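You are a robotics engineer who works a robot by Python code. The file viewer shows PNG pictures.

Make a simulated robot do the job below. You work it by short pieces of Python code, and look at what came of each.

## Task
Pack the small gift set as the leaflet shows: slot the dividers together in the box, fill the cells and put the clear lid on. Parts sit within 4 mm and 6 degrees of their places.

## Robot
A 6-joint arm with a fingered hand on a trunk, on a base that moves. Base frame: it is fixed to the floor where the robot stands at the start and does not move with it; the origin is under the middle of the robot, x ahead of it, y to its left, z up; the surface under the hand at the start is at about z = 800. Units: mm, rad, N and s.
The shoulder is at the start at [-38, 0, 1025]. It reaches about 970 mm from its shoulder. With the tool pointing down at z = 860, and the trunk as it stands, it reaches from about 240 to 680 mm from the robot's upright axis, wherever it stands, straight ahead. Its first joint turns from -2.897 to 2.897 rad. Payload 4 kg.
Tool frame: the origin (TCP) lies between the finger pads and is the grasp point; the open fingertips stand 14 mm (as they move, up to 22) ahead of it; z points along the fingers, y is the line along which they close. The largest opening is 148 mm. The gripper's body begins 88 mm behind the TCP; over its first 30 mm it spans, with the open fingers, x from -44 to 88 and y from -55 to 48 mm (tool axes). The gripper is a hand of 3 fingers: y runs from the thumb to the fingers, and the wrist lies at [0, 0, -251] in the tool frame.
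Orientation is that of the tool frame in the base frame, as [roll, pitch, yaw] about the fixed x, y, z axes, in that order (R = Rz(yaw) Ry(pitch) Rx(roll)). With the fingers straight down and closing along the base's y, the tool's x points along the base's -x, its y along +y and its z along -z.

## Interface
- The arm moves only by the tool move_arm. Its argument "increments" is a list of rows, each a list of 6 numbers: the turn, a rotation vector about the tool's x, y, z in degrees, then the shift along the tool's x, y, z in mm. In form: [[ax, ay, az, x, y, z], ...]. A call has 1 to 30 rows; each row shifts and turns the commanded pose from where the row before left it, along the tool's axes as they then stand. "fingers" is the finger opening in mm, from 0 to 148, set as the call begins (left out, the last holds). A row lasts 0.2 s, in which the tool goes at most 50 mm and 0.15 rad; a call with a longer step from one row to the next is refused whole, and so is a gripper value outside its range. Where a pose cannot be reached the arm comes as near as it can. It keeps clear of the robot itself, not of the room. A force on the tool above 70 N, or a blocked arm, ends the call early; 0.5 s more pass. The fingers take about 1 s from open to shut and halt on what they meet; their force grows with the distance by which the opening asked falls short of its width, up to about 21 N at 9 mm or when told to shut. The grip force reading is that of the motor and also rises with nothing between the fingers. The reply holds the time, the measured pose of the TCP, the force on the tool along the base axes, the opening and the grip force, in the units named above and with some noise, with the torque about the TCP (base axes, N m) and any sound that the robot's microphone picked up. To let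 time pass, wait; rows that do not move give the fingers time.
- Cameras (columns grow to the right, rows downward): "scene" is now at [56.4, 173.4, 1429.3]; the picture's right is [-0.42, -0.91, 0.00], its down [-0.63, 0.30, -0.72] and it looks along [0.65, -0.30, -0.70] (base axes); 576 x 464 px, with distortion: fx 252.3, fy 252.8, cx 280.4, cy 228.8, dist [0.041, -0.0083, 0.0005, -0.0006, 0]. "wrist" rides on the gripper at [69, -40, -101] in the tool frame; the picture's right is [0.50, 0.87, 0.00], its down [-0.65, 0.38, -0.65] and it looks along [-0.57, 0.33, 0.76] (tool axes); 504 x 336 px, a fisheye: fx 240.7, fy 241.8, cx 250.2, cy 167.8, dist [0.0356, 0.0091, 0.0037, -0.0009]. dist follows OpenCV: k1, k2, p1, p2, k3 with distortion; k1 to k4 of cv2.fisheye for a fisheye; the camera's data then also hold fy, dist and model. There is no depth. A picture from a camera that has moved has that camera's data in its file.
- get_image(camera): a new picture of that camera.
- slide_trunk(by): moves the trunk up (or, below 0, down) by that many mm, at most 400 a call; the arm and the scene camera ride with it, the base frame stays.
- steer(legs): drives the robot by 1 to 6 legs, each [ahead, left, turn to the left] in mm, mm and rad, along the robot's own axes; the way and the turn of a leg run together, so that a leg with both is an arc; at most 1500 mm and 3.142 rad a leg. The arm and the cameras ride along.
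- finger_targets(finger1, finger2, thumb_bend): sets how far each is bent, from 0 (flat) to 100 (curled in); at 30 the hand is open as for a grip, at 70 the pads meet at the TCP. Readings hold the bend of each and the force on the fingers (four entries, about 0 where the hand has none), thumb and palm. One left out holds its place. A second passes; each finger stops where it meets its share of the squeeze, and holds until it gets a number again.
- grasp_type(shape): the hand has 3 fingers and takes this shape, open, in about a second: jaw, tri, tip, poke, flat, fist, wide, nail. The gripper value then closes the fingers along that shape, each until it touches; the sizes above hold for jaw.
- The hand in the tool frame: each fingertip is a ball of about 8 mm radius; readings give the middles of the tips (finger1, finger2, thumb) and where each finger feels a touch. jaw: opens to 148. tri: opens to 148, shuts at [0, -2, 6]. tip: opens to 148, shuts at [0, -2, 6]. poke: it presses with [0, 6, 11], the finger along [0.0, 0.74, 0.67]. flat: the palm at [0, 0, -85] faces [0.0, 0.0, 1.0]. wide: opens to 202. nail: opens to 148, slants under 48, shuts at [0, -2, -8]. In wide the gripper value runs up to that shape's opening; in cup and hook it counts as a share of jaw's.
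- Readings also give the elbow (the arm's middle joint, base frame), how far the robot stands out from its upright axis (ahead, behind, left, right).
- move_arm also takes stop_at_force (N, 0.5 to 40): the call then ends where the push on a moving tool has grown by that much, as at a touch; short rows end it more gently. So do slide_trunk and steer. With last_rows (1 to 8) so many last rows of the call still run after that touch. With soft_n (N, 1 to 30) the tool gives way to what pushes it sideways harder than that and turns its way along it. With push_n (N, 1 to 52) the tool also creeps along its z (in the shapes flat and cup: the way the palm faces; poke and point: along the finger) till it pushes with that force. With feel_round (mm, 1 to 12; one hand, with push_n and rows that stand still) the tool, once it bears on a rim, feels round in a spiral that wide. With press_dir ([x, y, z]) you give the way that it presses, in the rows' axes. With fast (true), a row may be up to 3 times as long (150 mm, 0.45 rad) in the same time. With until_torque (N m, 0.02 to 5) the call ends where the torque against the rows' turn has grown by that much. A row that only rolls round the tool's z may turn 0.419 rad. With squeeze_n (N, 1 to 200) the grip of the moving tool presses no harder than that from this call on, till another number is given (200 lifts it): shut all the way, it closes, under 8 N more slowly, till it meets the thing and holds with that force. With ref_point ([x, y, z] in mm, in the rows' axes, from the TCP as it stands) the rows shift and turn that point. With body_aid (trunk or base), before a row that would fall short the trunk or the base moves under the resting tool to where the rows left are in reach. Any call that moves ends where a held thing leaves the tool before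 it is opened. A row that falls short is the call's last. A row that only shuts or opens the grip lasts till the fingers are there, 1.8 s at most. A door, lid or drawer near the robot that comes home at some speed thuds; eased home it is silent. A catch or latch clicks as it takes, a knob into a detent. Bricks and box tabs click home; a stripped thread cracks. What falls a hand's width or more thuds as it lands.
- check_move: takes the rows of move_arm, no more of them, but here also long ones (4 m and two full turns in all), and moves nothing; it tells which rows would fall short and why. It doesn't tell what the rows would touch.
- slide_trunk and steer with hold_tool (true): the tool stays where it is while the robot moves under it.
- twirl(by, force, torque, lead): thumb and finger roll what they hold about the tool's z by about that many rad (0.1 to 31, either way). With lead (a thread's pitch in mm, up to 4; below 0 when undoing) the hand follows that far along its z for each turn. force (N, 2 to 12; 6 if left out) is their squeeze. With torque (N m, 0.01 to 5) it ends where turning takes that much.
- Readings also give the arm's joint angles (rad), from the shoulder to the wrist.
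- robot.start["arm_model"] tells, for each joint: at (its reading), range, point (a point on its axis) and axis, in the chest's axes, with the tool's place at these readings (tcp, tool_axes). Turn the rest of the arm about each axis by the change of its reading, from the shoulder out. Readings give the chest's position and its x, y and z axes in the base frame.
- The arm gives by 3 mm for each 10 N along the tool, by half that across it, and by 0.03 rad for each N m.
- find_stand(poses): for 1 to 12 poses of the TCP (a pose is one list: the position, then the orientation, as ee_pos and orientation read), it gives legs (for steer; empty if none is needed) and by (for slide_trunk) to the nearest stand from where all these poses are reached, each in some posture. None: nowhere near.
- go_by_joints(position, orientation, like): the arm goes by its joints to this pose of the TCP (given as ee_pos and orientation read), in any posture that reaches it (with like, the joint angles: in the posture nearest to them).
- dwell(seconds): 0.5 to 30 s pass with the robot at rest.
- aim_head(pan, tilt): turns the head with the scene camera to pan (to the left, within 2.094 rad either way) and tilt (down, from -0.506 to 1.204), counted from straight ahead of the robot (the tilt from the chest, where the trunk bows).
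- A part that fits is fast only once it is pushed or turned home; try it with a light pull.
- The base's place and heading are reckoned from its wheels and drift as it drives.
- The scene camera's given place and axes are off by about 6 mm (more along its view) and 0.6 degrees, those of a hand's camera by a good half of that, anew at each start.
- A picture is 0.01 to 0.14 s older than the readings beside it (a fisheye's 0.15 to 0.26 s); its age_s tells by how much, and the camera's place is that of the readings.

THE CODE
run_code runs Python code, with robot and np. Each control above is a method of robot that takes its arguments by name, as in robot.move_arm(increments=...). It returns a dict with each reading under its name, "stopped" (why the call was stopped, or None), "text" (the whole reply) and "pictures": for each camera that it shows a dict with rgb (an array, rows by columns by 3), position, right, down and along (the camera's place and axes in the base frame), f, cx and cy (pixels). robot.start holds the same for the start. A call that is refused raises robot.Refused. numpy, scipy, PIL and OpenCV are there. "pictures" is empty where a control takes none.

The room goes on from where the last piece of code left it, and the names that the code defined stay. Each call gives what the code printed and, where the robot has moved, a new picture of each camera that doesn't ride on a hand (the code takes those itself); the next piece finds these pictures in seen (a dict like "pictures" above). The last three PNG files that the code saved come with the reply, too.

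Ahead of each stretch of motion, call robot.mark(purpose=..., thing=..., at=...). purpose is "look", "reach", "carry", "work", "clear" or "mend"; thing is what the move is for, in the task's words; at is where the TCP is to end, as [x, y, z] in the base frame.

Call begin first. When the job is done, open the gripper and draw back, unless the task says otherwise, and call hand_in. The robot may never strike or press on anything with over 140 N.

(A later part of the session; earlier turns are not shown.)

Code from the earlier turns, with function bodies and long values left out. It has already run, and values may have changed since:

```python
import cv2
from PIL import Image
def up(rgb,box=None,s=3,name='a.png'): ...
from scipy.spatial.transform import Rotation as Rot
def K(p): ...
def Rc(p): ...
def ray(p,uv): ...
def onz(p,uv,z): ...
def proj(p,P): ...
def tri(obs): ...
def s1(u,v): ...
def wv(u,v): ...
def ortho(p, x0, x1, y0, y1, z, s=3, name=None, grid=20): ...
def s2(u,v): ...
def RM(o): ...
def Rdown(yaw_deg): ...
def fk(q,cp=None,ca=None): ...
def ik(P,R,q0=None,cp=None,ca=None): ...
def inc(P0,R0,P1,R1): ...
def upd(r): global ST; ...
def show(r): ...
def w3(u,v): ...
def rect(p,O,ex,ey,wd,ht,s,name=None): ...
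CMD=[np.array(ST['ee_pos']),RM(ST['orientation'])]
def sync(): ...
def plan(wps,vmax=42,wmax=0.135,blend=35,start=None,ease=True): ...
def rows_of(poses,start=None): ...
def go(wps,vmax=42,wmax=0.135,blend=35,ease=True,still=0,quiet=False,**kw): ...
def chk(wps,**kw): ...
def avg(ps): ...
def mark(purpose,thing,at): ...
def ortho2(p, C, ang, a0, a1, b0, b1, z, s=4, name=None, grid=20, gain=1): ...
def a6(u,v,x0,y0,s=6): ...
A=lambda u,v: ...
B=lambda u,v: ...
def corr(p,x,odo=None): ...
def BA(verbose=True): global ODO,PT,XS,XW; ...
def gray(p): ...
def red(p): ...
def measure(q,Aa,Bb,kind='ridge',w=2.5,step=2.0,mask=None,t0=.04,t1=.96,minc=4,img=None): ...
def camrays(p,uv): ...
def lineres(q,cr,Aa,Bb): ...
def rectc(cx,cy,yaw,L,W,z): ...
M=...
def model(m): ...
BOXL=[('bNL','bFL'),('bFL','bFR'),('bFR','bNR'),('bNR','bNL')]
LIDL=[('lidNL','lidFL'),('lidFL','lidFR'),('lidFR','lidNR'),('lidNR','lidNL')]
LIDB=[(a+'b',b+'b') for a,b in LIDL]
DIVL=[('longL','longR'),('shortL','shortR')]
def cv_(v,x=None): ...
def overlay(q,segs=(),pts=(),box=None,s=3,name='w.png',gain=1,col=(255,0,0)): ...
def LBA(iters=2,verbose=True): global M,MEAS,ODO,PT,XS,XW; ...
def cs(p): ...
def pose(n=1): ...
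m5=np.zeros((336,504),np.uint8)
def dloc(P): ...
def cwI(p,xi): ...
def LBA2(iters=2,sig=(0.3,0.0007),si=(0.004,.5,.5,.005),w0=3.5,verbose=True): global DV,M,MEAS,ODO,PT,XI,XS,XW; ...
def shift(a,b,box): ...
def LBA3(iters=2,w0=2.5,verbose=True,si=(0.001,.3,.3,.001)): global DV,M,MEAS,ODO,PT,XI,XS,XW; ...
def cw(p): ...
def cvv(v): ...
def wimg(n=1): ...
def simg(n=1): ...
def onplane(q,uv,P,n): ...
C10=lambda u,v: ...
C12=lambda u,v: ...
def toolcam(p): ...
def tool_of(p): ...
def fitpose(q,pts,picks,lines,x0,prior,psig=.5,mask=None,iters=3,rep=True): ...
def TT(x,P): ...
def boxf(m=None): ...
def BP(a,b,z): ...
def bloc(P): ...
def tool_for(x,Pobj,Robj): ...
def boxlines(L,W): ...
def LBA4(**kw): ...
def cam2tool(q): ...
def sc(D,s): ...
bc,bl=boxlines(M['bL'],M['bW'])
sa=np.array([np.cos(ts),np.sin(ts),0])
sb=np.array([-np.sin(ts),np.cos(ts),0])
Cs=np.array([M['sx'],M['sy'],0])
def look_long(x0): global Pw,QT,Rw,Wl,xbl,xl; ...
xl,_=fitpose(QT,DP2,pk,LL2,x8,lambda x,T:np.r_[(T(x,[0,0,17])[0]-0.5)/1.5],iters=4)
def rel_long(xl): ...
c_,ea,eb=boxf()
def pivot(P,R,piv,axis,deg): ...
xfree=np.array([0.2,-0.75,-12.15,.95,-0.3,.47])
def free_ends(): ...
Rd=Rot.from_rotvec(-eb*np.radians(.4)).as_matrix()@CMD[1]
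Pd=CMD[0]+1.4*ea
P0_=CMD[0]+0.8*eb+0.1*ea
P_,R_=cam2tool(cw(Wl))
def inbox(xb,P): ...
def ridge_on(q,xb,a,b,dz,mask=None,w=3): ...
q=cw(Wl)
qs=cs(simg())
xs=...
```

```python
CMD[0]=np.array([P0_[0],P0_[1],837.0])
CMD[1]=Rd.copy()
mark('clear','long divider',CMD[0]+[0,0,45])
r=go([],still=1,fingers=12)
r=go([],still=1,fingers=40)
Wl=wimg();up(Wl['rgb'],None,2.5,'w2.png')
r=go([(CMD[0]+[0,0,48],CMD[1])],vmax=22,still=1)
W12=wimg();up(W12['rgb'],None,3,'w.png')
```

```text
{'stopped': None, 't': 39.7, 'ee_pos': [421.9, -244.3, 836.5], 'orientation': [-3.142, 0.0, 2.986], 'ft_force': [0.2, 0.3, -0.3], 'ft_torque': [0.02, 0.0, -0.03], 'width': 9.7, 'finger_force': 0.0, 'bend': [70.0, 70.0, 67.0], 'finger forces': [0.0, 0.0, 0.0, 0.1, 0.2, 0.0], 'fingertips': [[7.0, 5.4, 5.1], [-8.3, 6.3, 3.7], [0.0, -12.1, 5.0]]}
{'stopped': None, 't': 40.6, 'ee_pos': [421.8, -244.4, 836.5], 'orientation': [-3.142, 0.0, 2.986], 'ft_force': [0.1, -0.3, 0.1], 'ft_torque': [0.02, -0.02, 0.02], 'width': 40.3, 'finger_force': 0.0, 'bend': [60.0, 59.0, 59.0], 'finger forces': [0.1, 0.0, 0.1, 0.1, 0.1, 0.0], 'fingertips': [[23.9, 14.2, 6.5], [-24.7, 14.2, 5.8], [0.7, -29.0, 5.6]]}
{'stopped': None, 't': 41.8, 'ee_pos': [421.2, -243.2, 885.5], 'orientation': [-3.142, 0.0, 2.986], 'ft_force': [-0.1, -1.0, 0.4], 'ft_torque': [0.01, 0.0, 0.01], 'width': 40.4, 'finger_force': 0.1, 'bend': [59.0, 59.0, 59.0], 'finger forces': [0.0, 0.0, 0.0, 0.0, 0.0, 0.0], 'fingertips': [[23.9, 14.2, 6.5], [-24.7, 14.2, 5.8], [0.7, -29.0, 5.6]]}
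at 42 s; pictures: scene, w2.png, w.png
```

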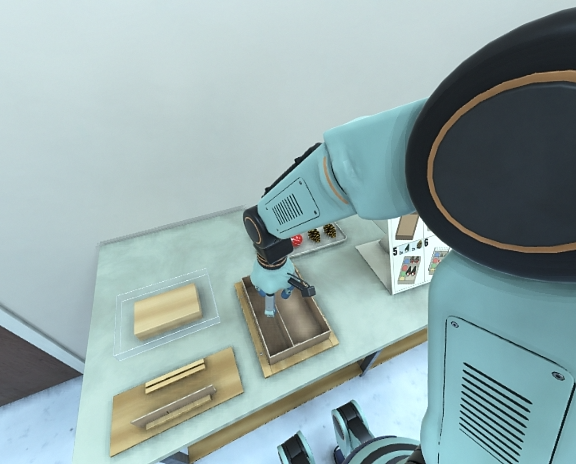

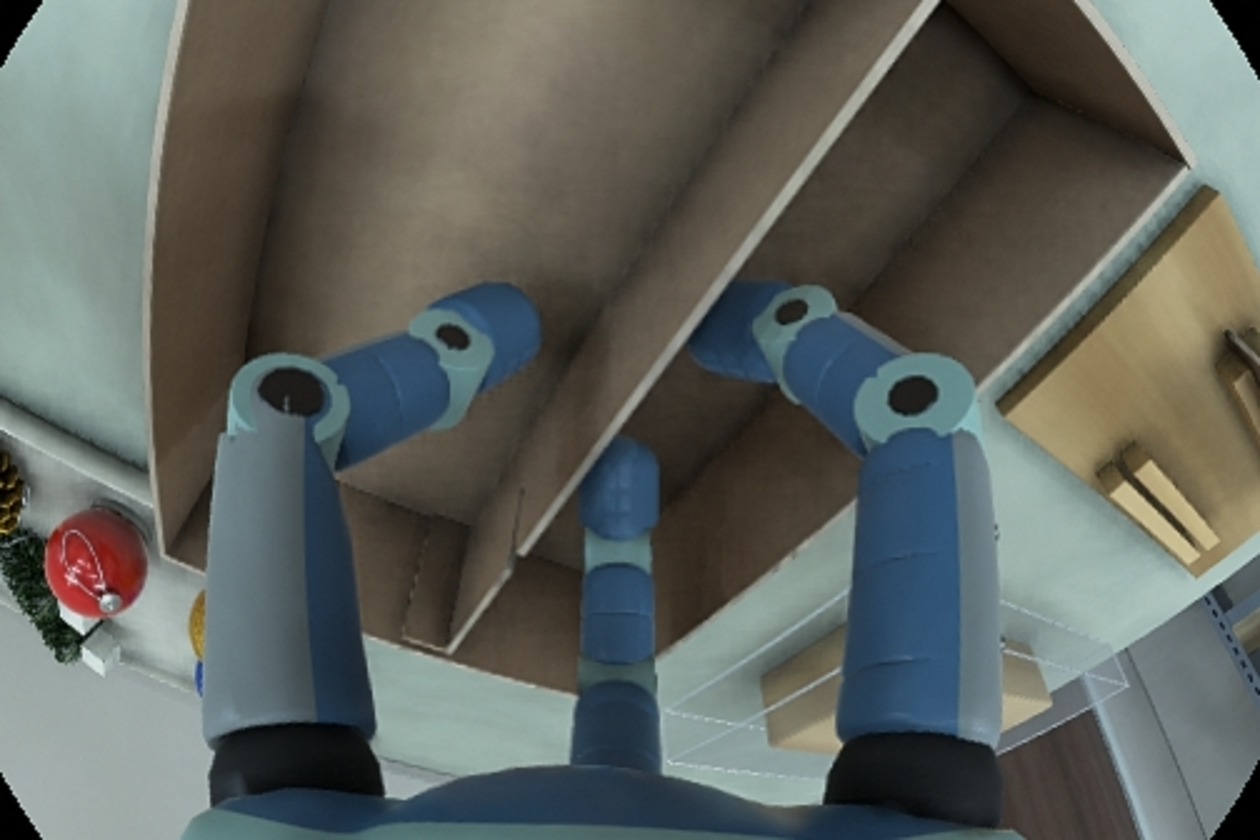

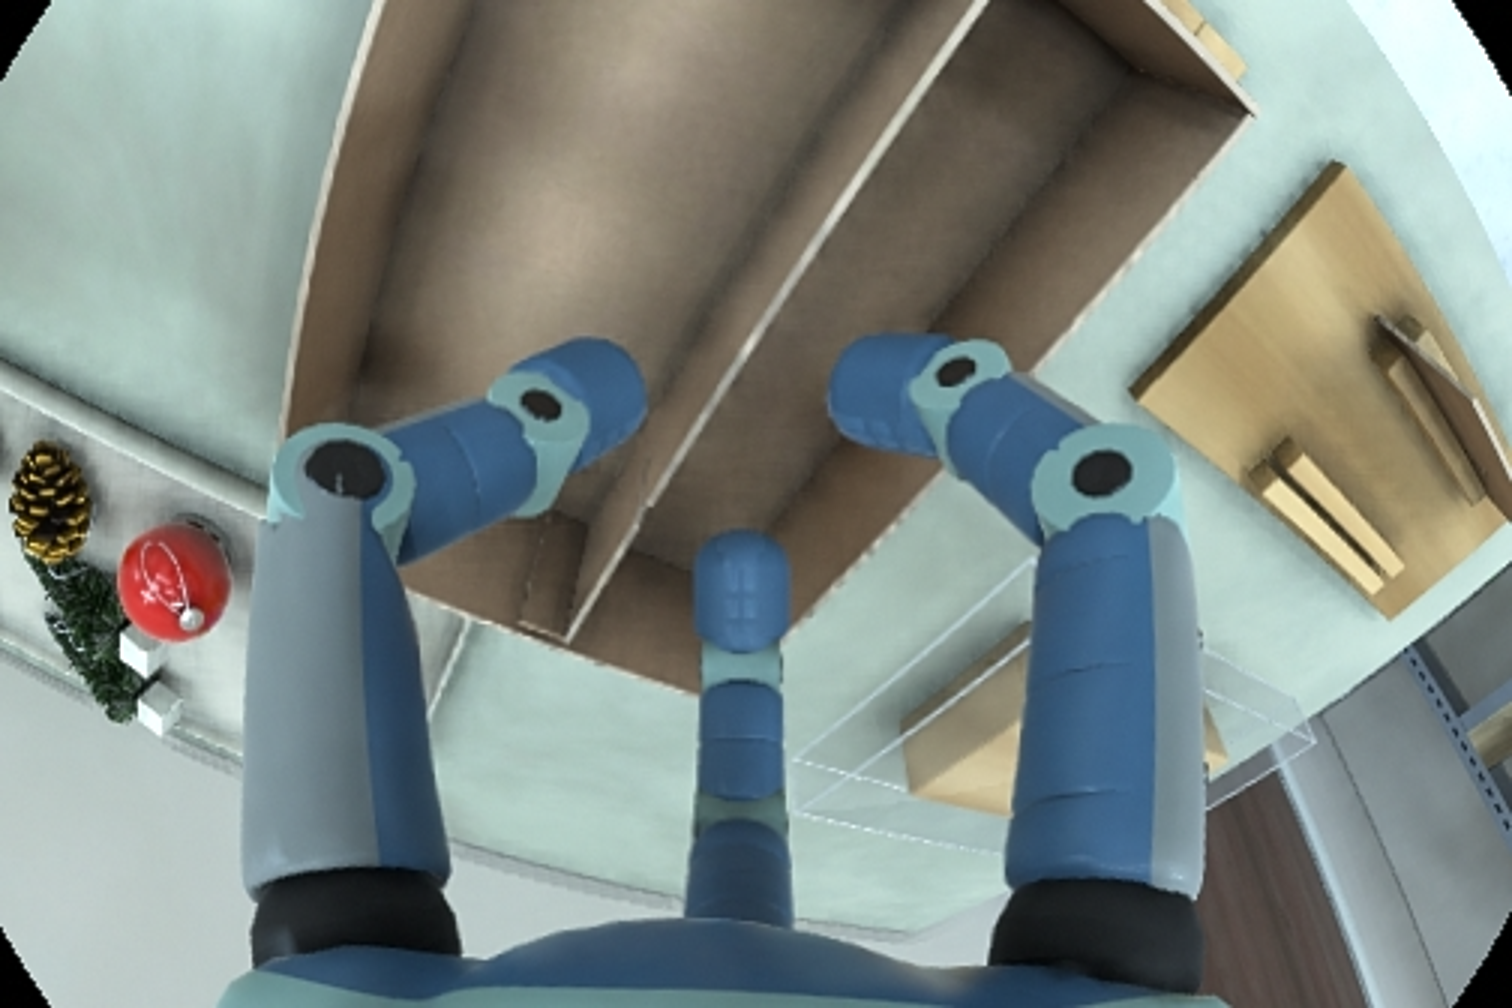

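```python
q=cw(W12)
xb12,_=fitpose(q,bc,{},bl,[415.9,-264,853,0,0,-9.1],lambda x,T:np.r_[x[3]/.3,x[4]/.3],mask=m5,iters=5)
for dz in (-2,):
    print(dz,'wrist near',ridge_on(q,xb12,(-90,19.5),(-40,19.5),dz,w=4).mean(0),'mid',ridge_on(q,xb12,(-20,19.5),(35,19.5),dz,w=4).mean(0),'far',ridge_on(q,xb12,(60,19.5),(100,19.5),dz).mean(0))
qs=cs(simg())
xs,_=fitpose(qs,bc,{},[bl[0],bl[2],bl[3]],[M['bx'],M['by'],M['bz'],0,0,M['byaw']],lambda x,T:np.r_[x[3]/.05,x[4]/.05,(x[2]-M['bz'])/.2],iters=4)
print('scene',ridge_on(qs,xs,(-100,19),(-20,19),-2)[::4])
ortho2(q,xb12,xb12[5],-115,115,-80,80,xb12[2]-2,5,'o1.png',grid=10,gain=1.2);
```

```text
pose [417.17, -265.41, 853.24, 0.01, -0.19, -9.16] sd [0.22, 0.19, 0.13, 0.23, 0.12, 0.12]
[(85, np.float64(0.09), np.float64(0.16)), (46, np.float64(-0.0), np.float64(0.22)), (69, np.float64(0.09), np.float64(0.37)), (22, np.float64(0.0), np.float64(0.05))]
-2 wrist near [-64.1  18.9  -2. ] mid [ 5.7 19.1 -2. ] far [78.9 19.6 -2. ]
pose [414.65, -264.37, 853.29, -0.0, 0.0, -8.92] sd [0.34, 0.27, 0.2, 0.05, 0.05, 0.21]
[(43, np.float64(-0.08), np.float64(0.08)), (40, np.float64(-0.1), np.float64(0.38)), (34, np.float64(-0.0), np.float64(0.08))]
scene [[-100.    18.1   -2. ]
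 [ -82.6   18.3   -2. ]
 [ -64.4   18.3   -2. ]
 [ -45.4   18.3   -2. ]
 [ -25.5   18.5   -2. ]]
at 42 s; pictures: o1.png
```

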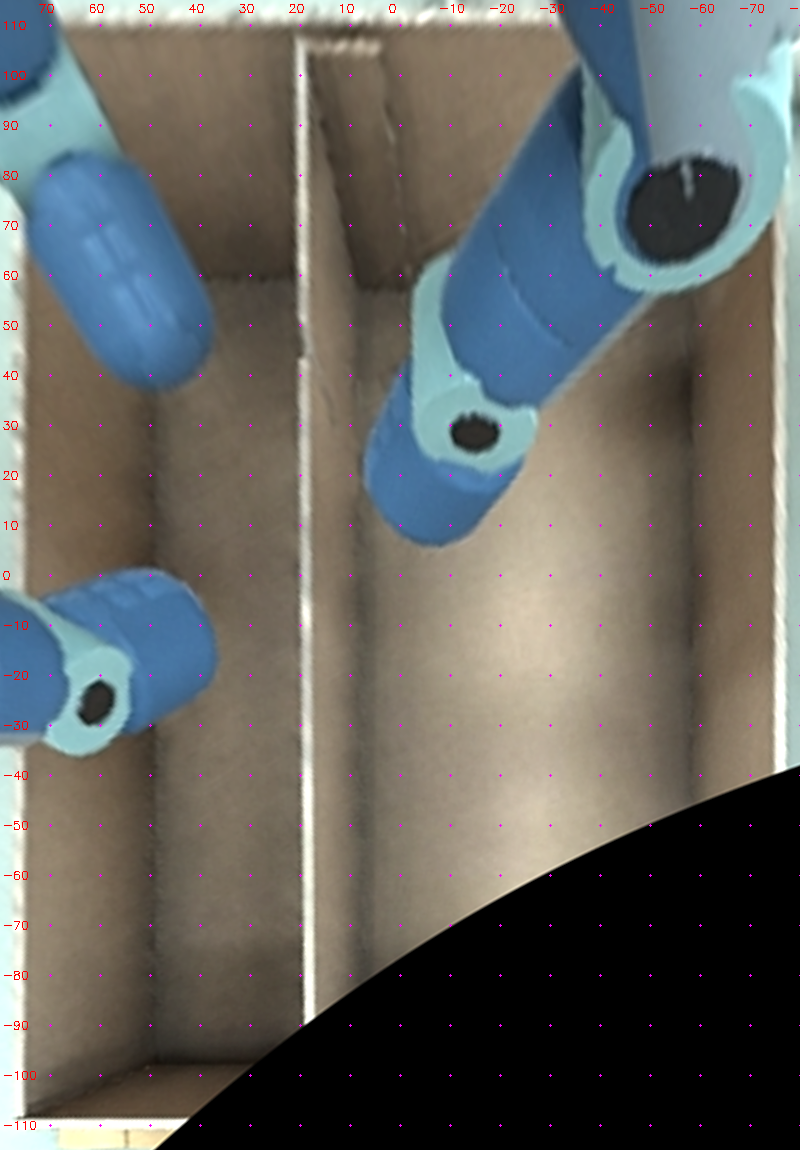

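```python
Rs=Rdown(-99.15)
Gs=np.array([M['sx'],M['sy'],845.])+(0.9-22)*sb+1.5*sa
mark('reach','short divider',Gs)
wps=[(Gs+[20,-60,58],Rot.from_euler('z',15,degrees=True).as_matrix()@Rs),(Gs+[0,0,40],Rs)]
r=go(wps,blend=50,still=2)
W13=wimg();overlay(cw(W13),[(PT[a],PT[b]) for a,b in DIVL[1:]],s=3)
ortho2(cw(W13),(M['sx'],M['sy']),M['syaw'],-30,30,-90,90,857.5,6,'o1.png',grid=10);
```

```text
{'stopped': None, 't': 45.0, 'ee_pos': [346.3, 0.0, 884.6], 'orientation': [-3.14, 0.0, 1.404], 'ft_force': [0.3, 0.1, -0.7], 'ft_torque': [-0.03, -0.02, 0.0], 'width': 40.5, 'finger_force': 0.0, 'bend': [59.0, 59.0, 59.0], 'finger forces': [0.1, 0.1, 0.0, 0.0, 0.0, 0.0], 'fingertips': [[23.9, 14.2, 6.5], [-24.7, 14.2, 5.8], [0.7, -29.0, 5.6]]}
at 45 s; pictures: scene, w.png, o1.png
```

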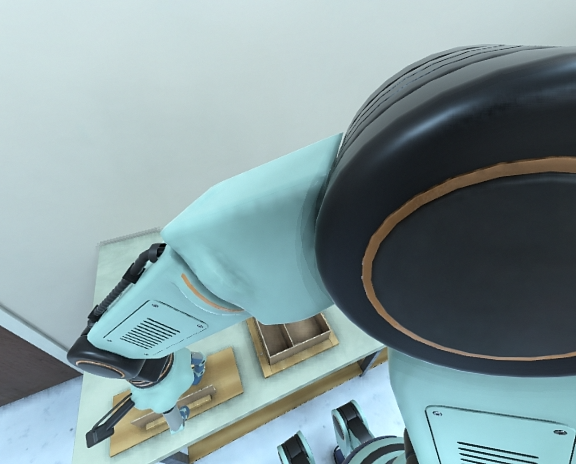

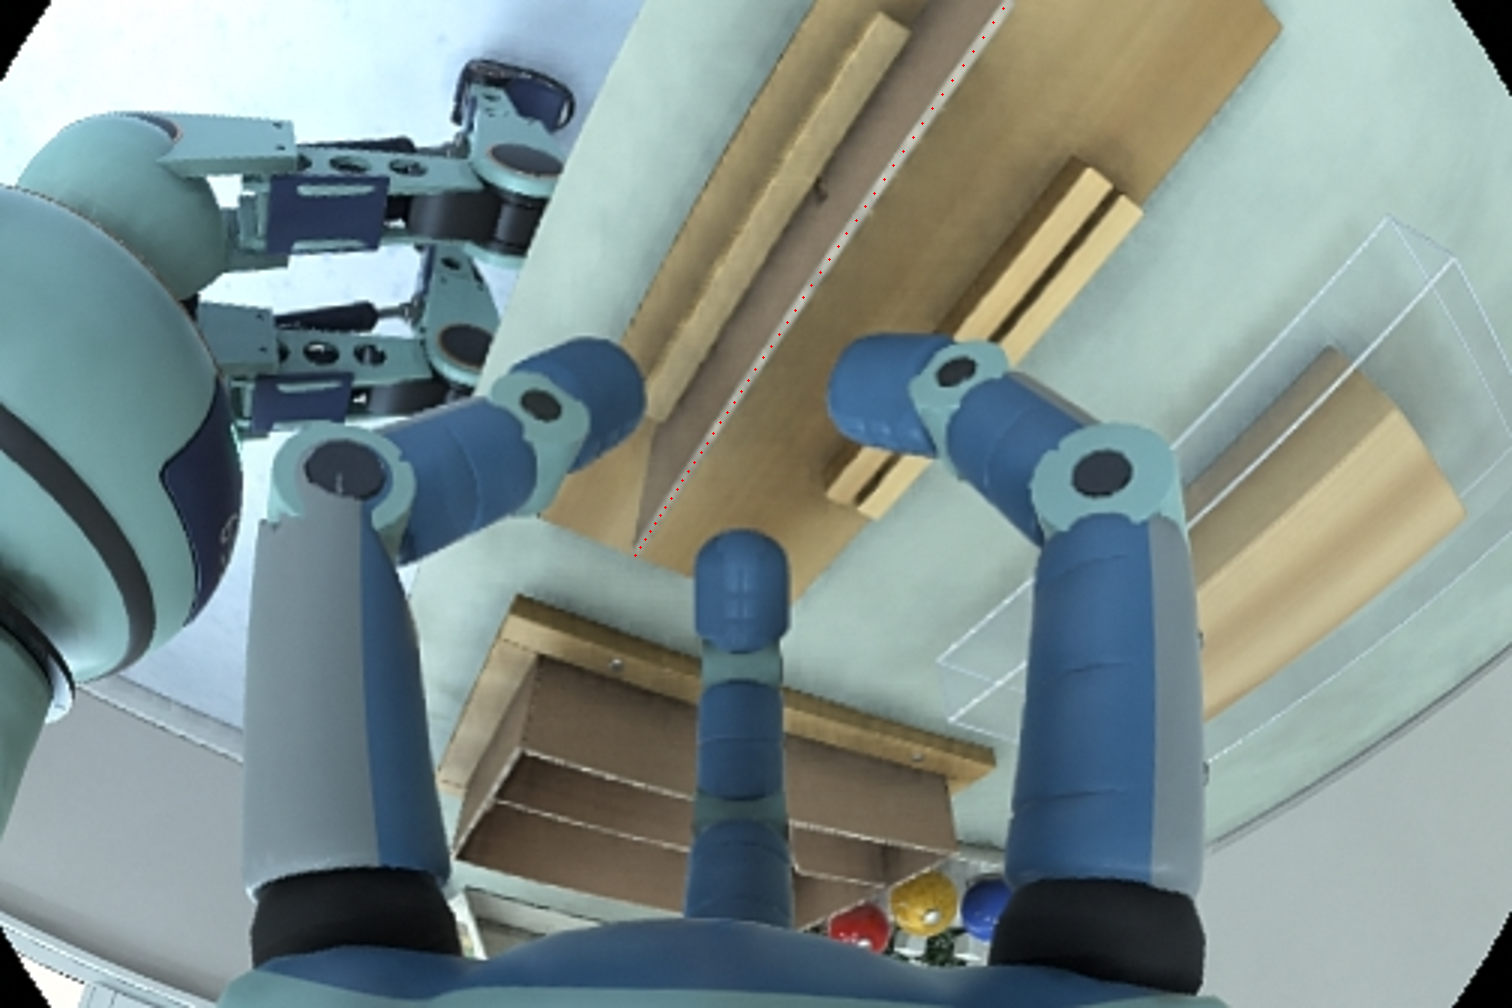

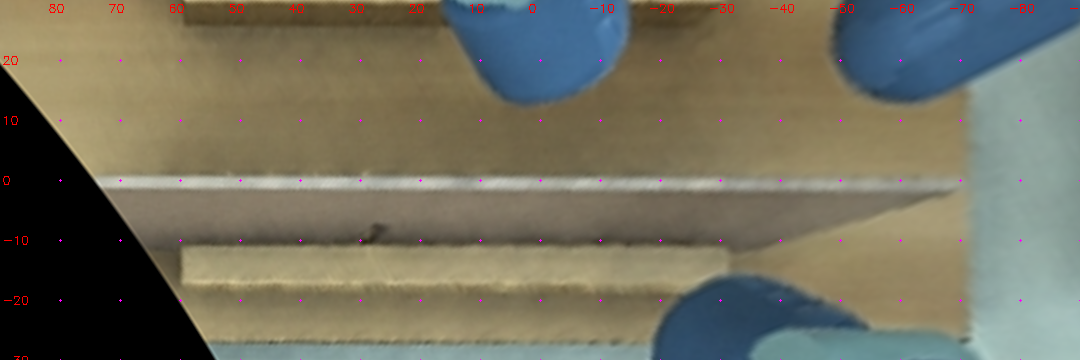

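```python
mark('reach','short divider',Gs)
r=go([(Gs,Rs)],vmax=20,still=1)
W14=wimg()
r=go([],still=1,fingers=0)
mark('carry','short divider',Gs+[0,0,45])
r=go([(Gs+[0,0,45],Rs)],vmax=18,still=2)
W15=wimg();up(W15['rgb'],None,3,'w.png');up(W14['rgb'],(170,0,400,260),4,'w2.png')
```

```text
{'stopped': None, 't': 46.1, 'ee_pos': [345.2, -0.7, 844.7], 'orientation': [-3.14, -0.002, 1.406], 'ft_force': [-0.4, -0.2, 0.3], 'ft_torque': [0.02, -0.05, 0.0], 'width': 40.5, 'finger_force': 0.0, 'bend': [59.0, 59.0, 59.0], 'finger forces': [0.0, 0.1, 0.0, 0.0, 0.1, 0.1], 'fingertips': [[23.9, 14.2, 6.5], [-24.7, 14.2, 5.8], [0.7, -29.0, 5.6]]}
{'stopped': None, 't': 48.2, 'ee_pos': [345.3, -1.2, 844.9], 'orientation': [-3.14, 0.0, 1.406], 'ft_force': [1.2, -0.4, -0.3], 'ft_torque': [-0.01, -0.04, 0.03], 'width': 2.9, 'finger_force': 18.8, 'bend': [69.0, 70.0, 68.0], 'finger forces': [0.0, 2.4, 0.0, 0.0, 1.3, 0.0], 'fingertips': [[8.3, 5.1, 5.9], [-6.0, 3.3, 7.3], [-0.7, -12.8, 6.3]]}
{'stopped': None, 't': 49.6, 'ee_pos': [346.3, -0.9, 889.5], 'orientation': [-3.14, -0.002, 1.406], 'ft_force': [0.3, 0.2, -0.1], 'ft_torque': [0.01, 0.0, 0.0], 'width': 3.2, 'finger_force': 21.2, 'bend': [71.0, 71.0, 68.0], 'finger forces': [0.1, 0.0, 0.0, 0.1, 18.4, 0.0], 'fingertips': [[6.1, 3.6, 5.8], [-4.8, 3.0, 5.6], [0.3, -9.1, 5.1]]}
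at 50 s; pictures: scene, w.png, w2.png
```

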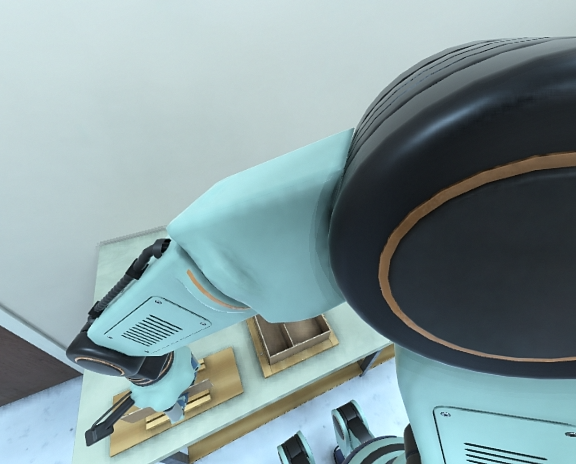

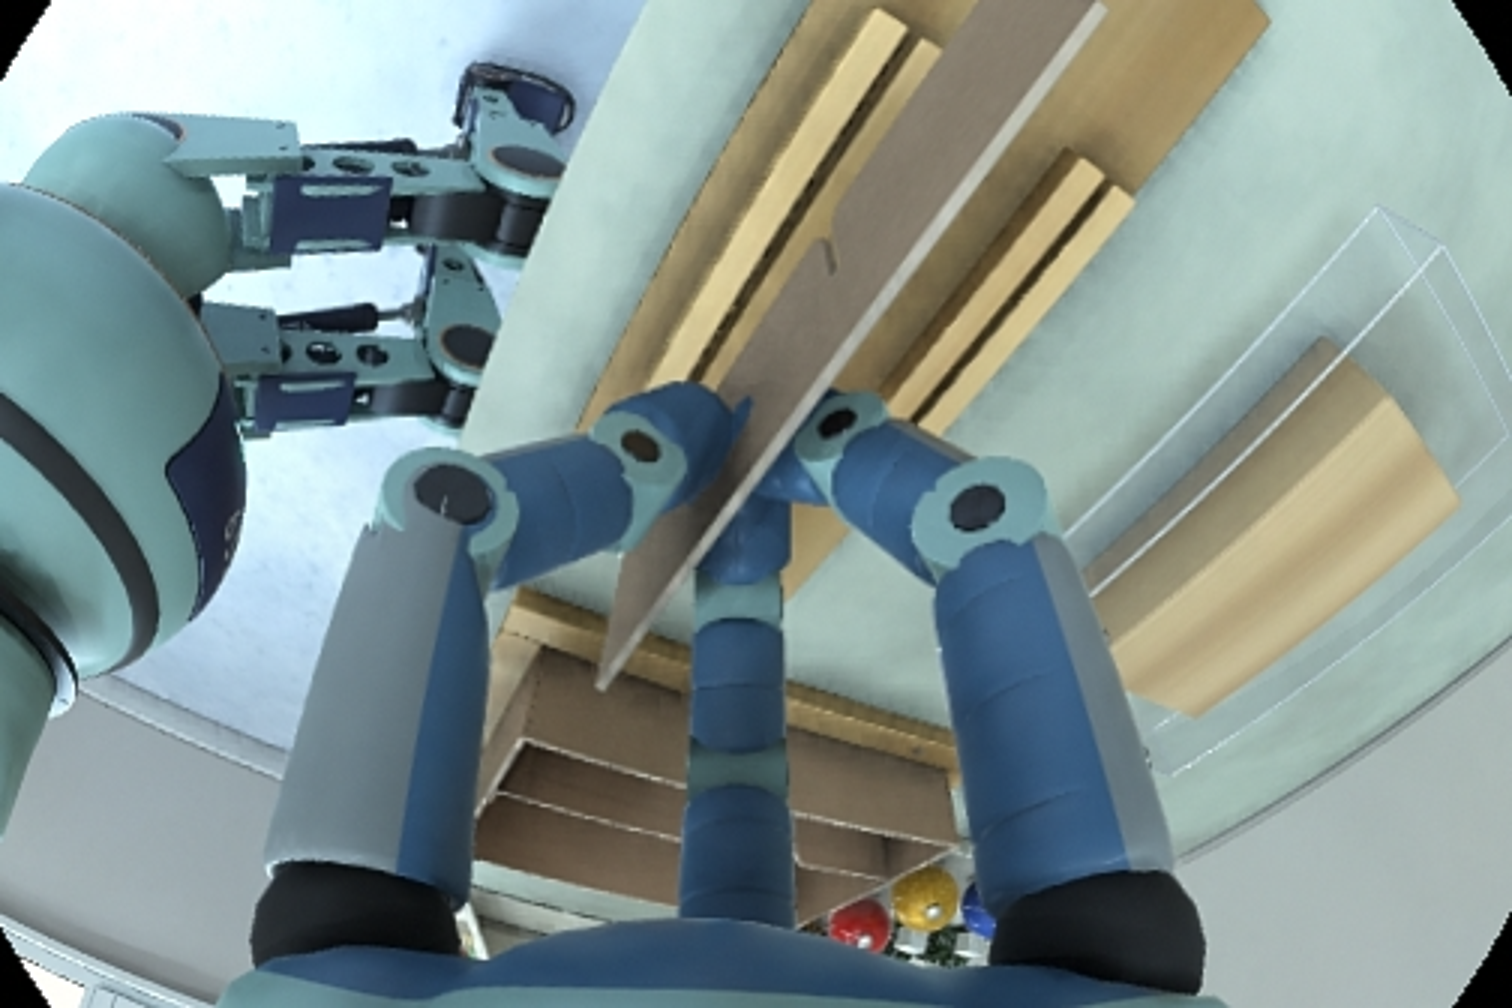

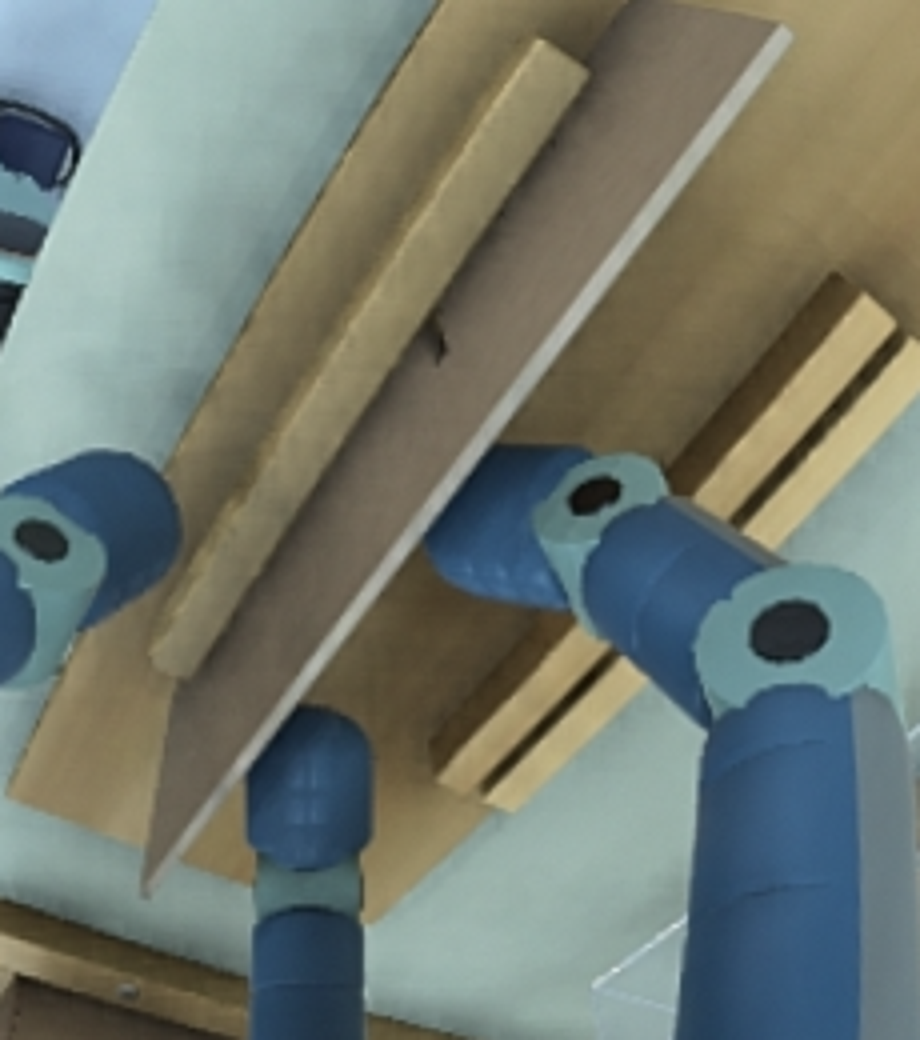

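```python
def crops(items,name,s=10,gain=1.3):
    ims=[]
    for p_,box in items:
        im=np.array(Image.fromarray(cv2.convertScaleAbs(p_['rgb'],alpha=gain)).crop(box).resize(((box[2]-box[0])*s,(box[3]-box[1])*s),Image.BICUBIC))
        for x in range(-(-box[0]//5)*5,box[2],5):
            c=int((x-box[0]+.5)*s);cv2.line(im,(c,0),(c,8),(255,0,0),1)
            if x%10==0: cv2.putText(im,str(x),(c-12,20),0,.4,(255,0,0),1)
        for y in range(-(-box[1]//5)*5,box[3],5):
            c=int((y-box[1]+.5)*s);cv2.line(im,(0,c),(8,c),(255,0,0),1)
            if y%10==0: cv2.putText(im,str(y),(10,c+4),0,.4,(255,0,0),1)
        ims.append(im)
    H=max(i.shape[0] for i in ims);Image.fromarray(np.hstack([np.pad(i,((0,H-i.shape[0]),(0,0),(0,0))) for i in ims])).save(name)
crops([(W15,(255,55,305,105)),(W15,(335,0,385,50)),(W15,(180,185,230,235))],'w.png')
crops([(W14,(255,55,305,105)),(W14,(325,0,375,50)),(W14,(185,180,235,230))],'w2.png')
crops([(W13,(250,40,300,90)),(W13,(190,140,240,190))],'w3.png')
```

```text
at 50 s; pictures: w.png, w2.png, w3.png
```

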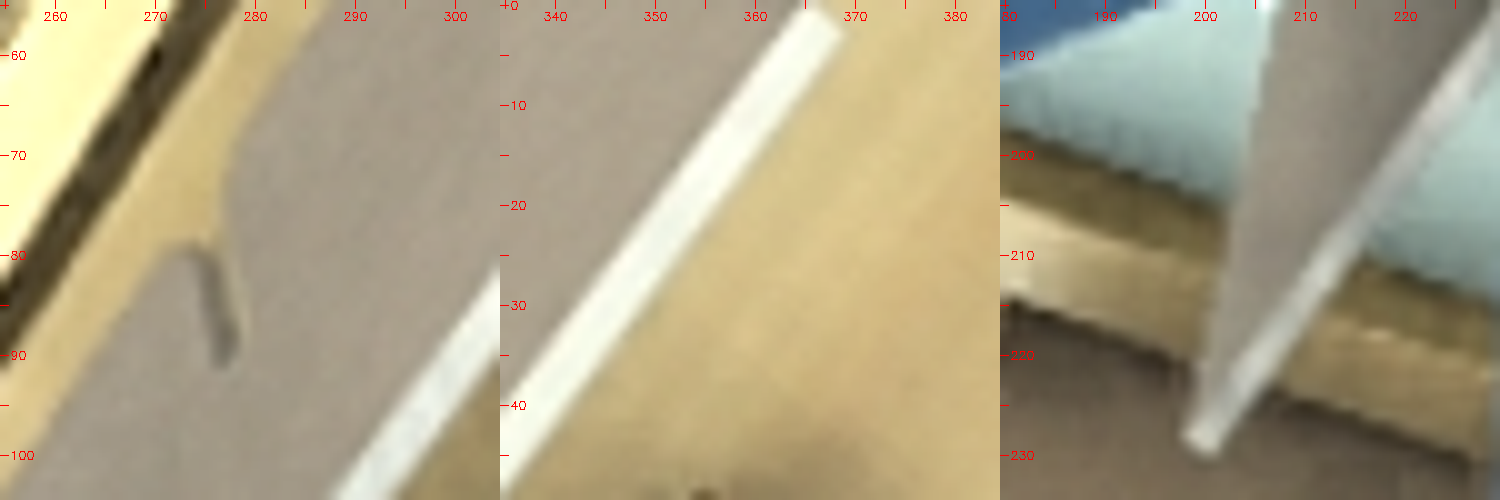

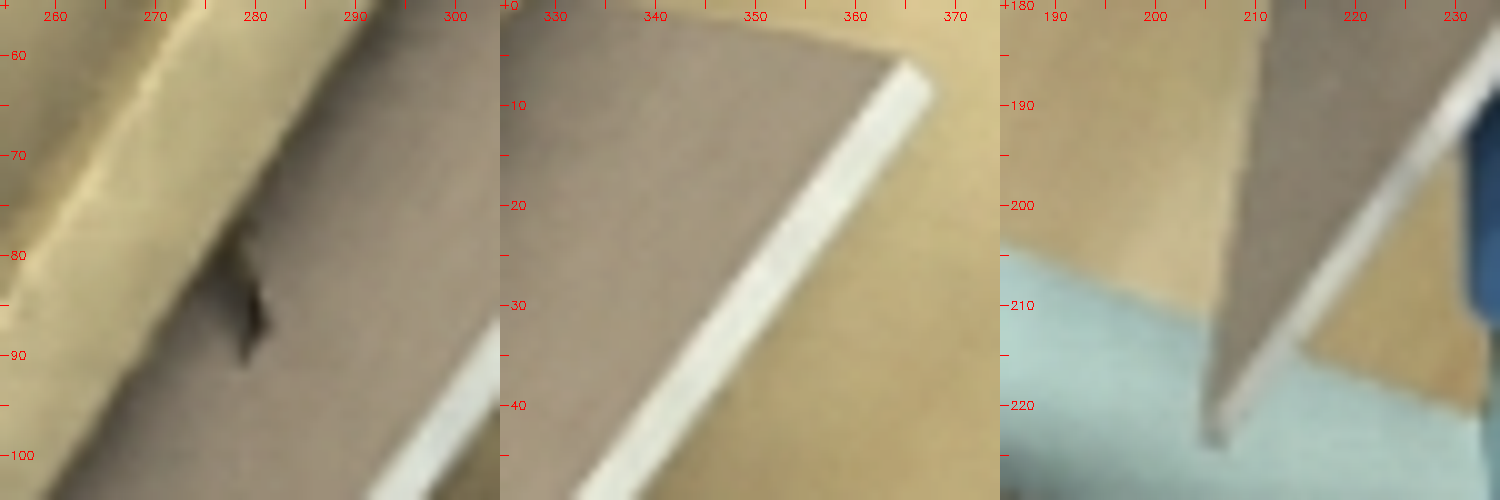

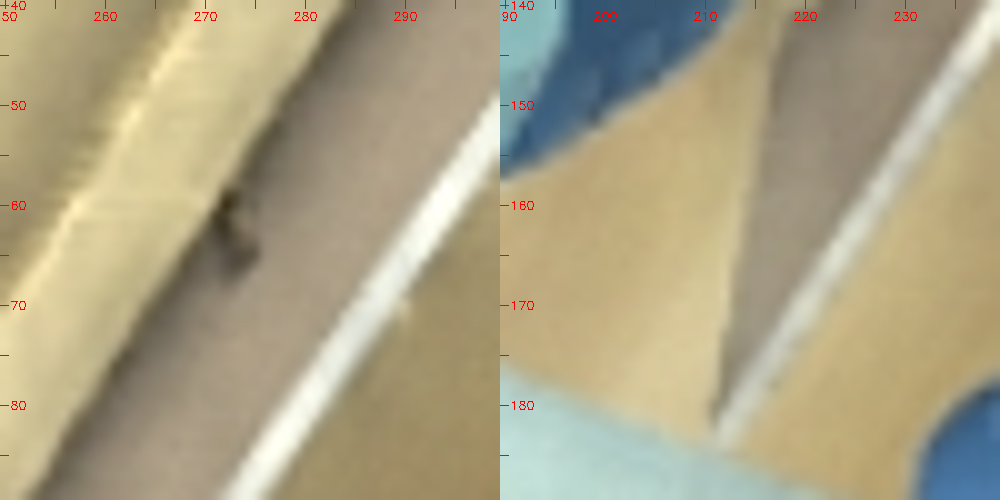

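```python
q13,q14=cw(W13),cw(W14)
def sloc(P): d=np.array(P)-Cs;return np.stack([d@sa,d@sb,d[...,2]],-1)
for k,(a,b) in dict(R=((211.7,184.5),(205.9,223.8)),s1=((273,67.6),(279,91)),s2=((275.3,65),(281.6,87))).items():
    X,e=tri([(q13,a),(q14,b)]);print(k,sloc(X),e)
for z in (856,857,858,859):
    E=sloc(onz(q14,[(366.4,7.0),(205.9,223.8)],z));print(z,E.round(1).tolist(),'L',(E[0,1]-E[1,1]).round(1))
    a=E[:,0].mean()-1;Sx=sloc(onplane(q14,[(279,91),(281.6,87)],Cs+a*sa,sa));print('   slot',(Sx[:,1]-E[:,1].mean()).round(1),z-Sx[:,2])
```

```text
R [  4.  -85.1 843. ] [array([-0., -0.]), array([0., 0.])]
s1 [ -1.1  18.9 828.3] [array([-0.5,  0.1]), array([ 0.7, -0.2])]
s2 [  0.4  20.2 823.6] [array([-0.6,  0.2]), array([ 0.7, -0.2])]
856 [[-1.6, 72.4, 856.0], [-1.4, -67.4, 856.0]] L 139.8
   slot [17.2 19.6] [24.  24.2]
857 [[-2.0, 72.2, 857.0], [-1.8, -66.0, 857.0]] L 138.2
   slot [17.  19.4] [23.7 23.9]
858 [[-2.4, 72.0, 858.0], [-2.2, -64.7, 858.0]] L 136.7
   slot [16.9 19.2] [23.4 23.6]
859 [[-2.8, 71.8, 859.0], [-2.6, -63.3, 859.0]] L 135.1
   slot [16.7 19. ] [23.  23.3]
at 50 s; pictures: none, as the robot has not moved
```

```python
for n,W_ in (('13',W13),('14',W14),('15',W15)): print(n,W_['position'],cam2tool(cw(W_))[0],W_['age_s'])
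segs=[(PT[a],PT[b]) for a,b in BOXL+LIDL+LIDB+DIVL[1:]]
overlay(cw(W14),segs,s=3,name='w.png');overlay(cw(W13),segs,s=3,name='w2.png')
```

```text
13 [318.5  75.1 985.4] [345.    0.7 884.7] 0.224
14 [317.8  74.3 945.1] [344.5   0.2 844.3] 0.221
15 [318.9  73.7 990.1] [345.6  -0.4 889.3] 0.243
at 50 s; pictures: w.png, w2.png
```

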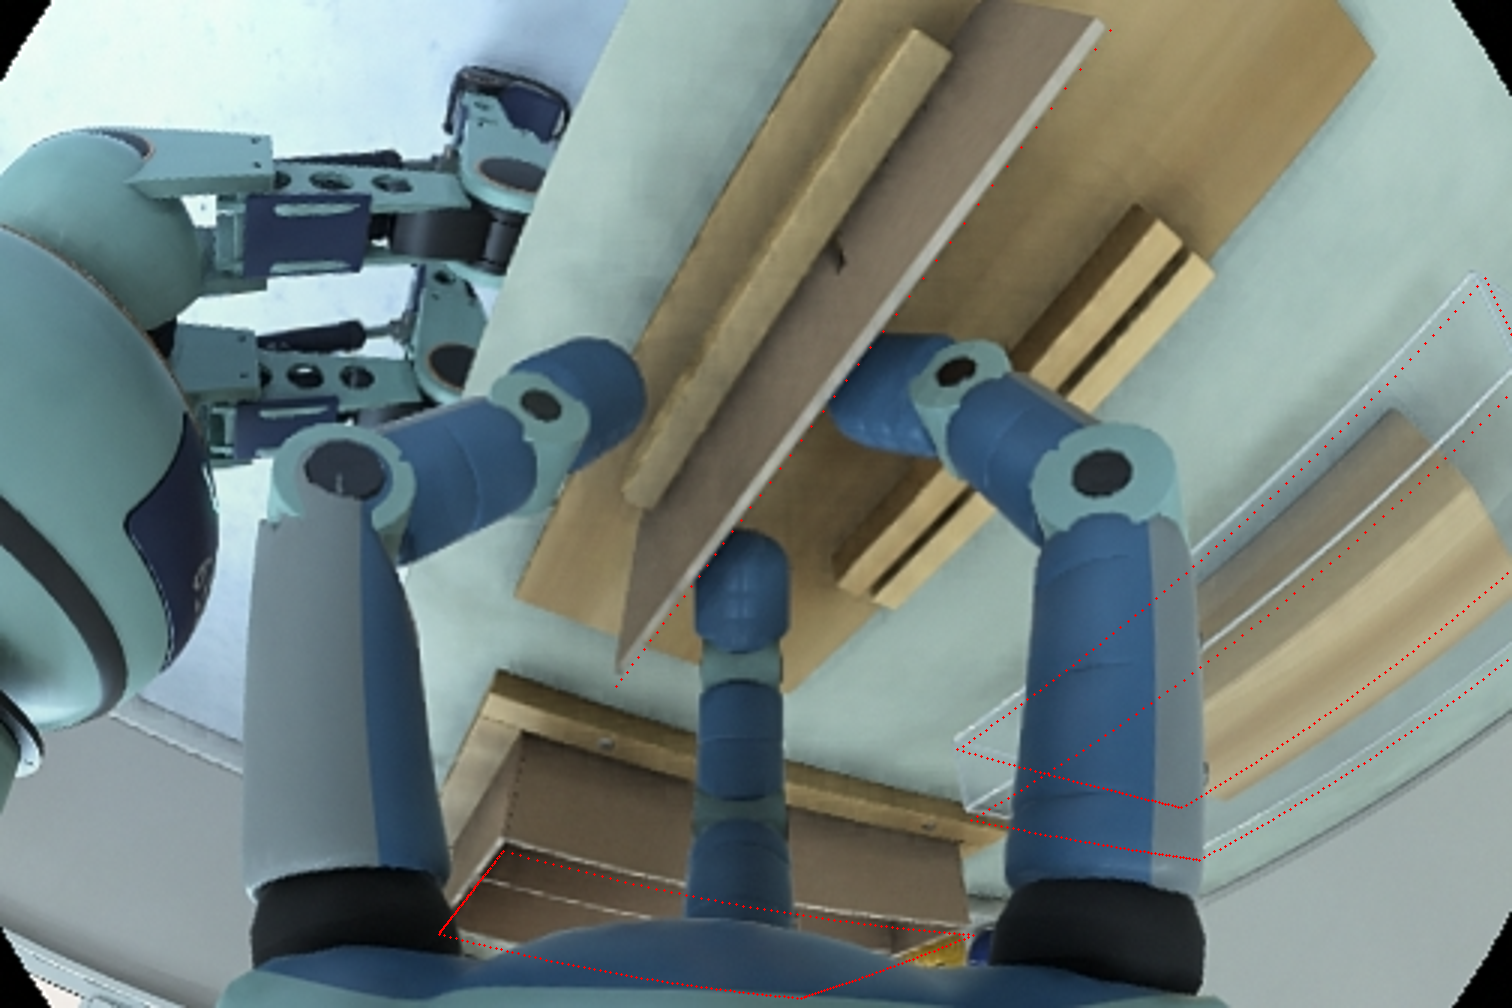

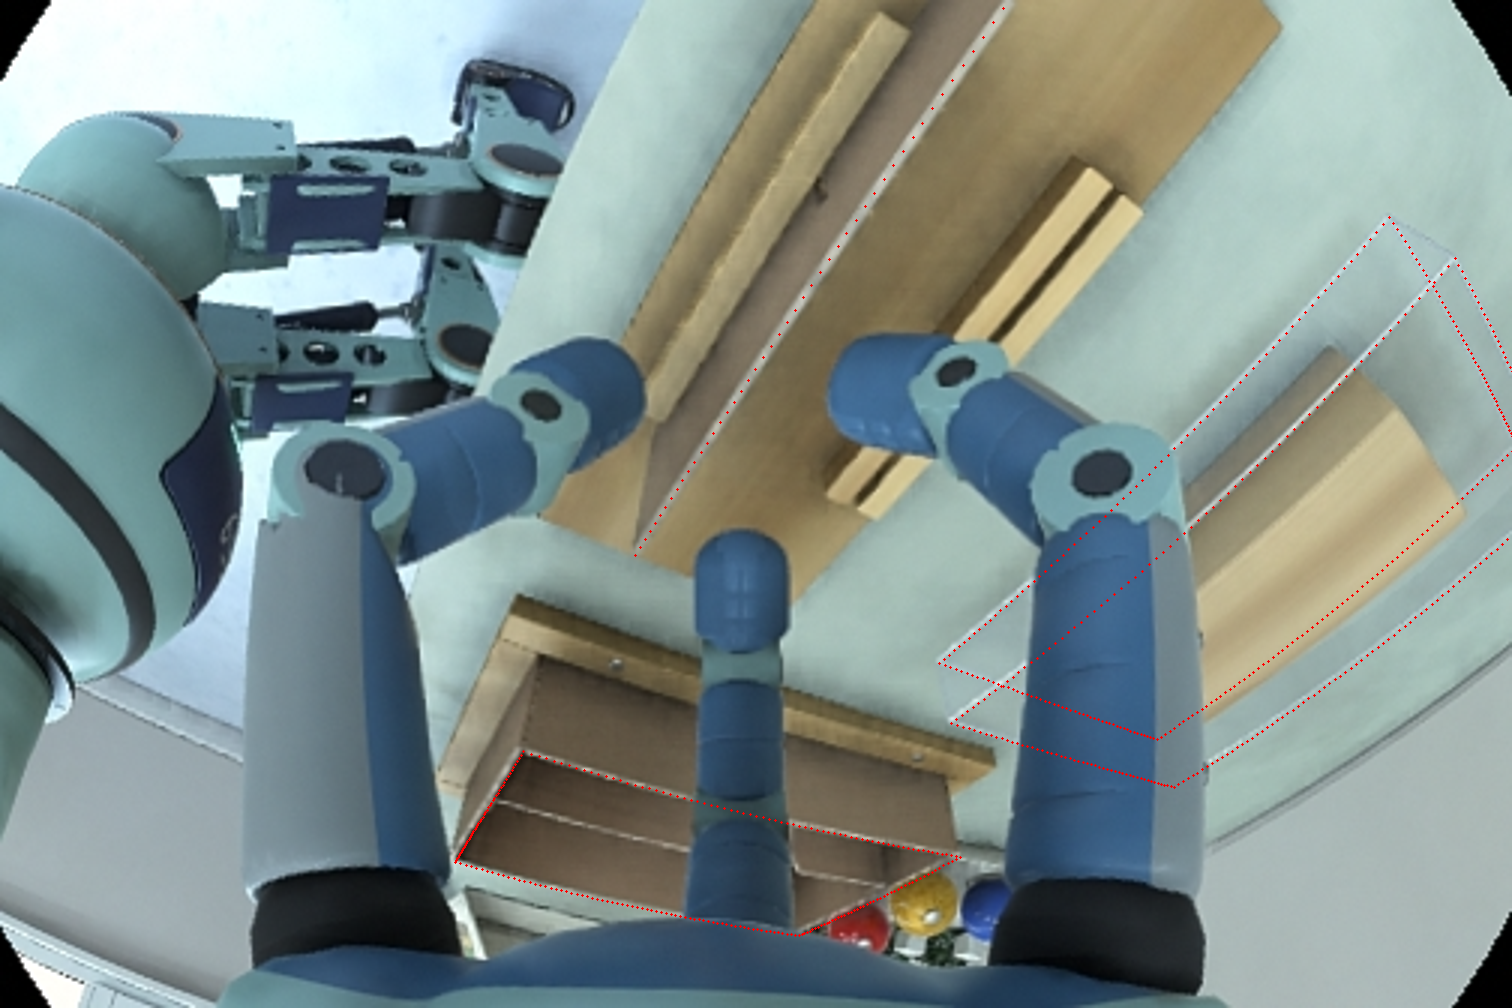

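```python
QT=toolcam(W15)
for L,h in ((144.6,53),(144.6,51.5),(143.5,53)):
    SP=dict(L=(L/2,0,0),R=(-L/2,0,0),s1=(17.7,-1,25.3),s2=(20.1,-1,25.3))
    SL=[((-5,0,0),(L/2-3,0,0),'ridge'),((-L/2+3,0,0),(-45,0,0),'ridge'),((28,-1,h),(65,-1,h),'step'),((-10,-1,h),(10,-1,h),'step'),((-L/2,-1,3),(-L/2,-1,33),'step')]
    pk15=dict(L=(367.3,1.0),R=(199.6,229.7),s1=(276.6,91.6),s2=(279.3,87.7))
    x15,_=fitpose(QT,SP,pk15,SL,[22,-2,-13,0,0,0],lambda x,T:np.r_[x[3]/10],iters=4,psig=.4)
    R_=Rot.from_rotvec(np.radians(x15[3:])).as_matrix()
    print('lips',inbox(x15,onplane(QT,[(278,69),(271,79),(277,77)],TT(x15,(0,-1,0)),R_[:,1])).round(1).tolist())
```

```text
pose [21.84, -3.45, -12.61, -2.4, -2.87, 0.58] sd [0.2, 0.18, 0.47, 0.11, 0.45, 0.15]
{'L': [-2.2, -0.1], 'R': [-0.4, 0.4], 's1': [-0.0, -0.4], 's2': [-0.1, -0.4]}
[(84, np.float64(-0.3), np.float64(0.88)), (15, np.float64(0.15), np.float64(0.38)), (30, np.float64(0.11), np.float64(0.13)), (16, np.float64(-0.1), np.float64(0.07)), (17, np.float64(0.01), np.float64(0.29))]
lips [[23.4, -1.0, 52.1], [15.7, -1.0, 52.9], [20.7, -1.0, 42.3]]
pose [21.82, -3.45, -12.64, -2.06, -2.75, 0.54] sd [0.22, 0.19, 0.49, 0.12, 0.47, 0.16]
{'L': [-2.1, -0.2], 'R': [-0.3, 0.3], 's1': [-0.2, -0.6], 's2': [-0.3, -0.5]}
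[(83, np.float64(-0.29), np.float64(0.88)), (15, np.float64(0.14), np.float64(0.38)), (30, np.float64(0.1), np.float64(0.12)), (16, np.float64(-0.11), np.float64(0.07)), (17, np.float64(0.01), np.float64(0.29))]
lips [[23.5, -1.0, 50.7], [15.9, -1.0, 51.5], [20.9, -1.0, 41.3]]
pose [22.15, -3.75, -13.41, -2.5, -2.88, 0.57] sd [0.21, 0.18, 0.48, 0.11, 0.47, 0.15]
{'L': [-2.3, 0.0], 'R': [-0.5, 0.6], 's1': [0.0, -0.5], 's2': [-0.0, -0.5]}
[(79, np.float64(-0.3), np.float64(0.89)), (14, np.float64(0.07), np.float64(0.35)), (30, np.float64(0.11), np.float64(0.12)), (16, np.float64(-0.09), np.float64(0.08)), (17, np.float64(0.05), np.float64(0.41))]
lips [[23.2, -1.0, 52.1], [15.6, -1.0, 52.9], [20.6, -1.0, 42.3]]
at 50 s; pictures: none, as the robot has not moved
```

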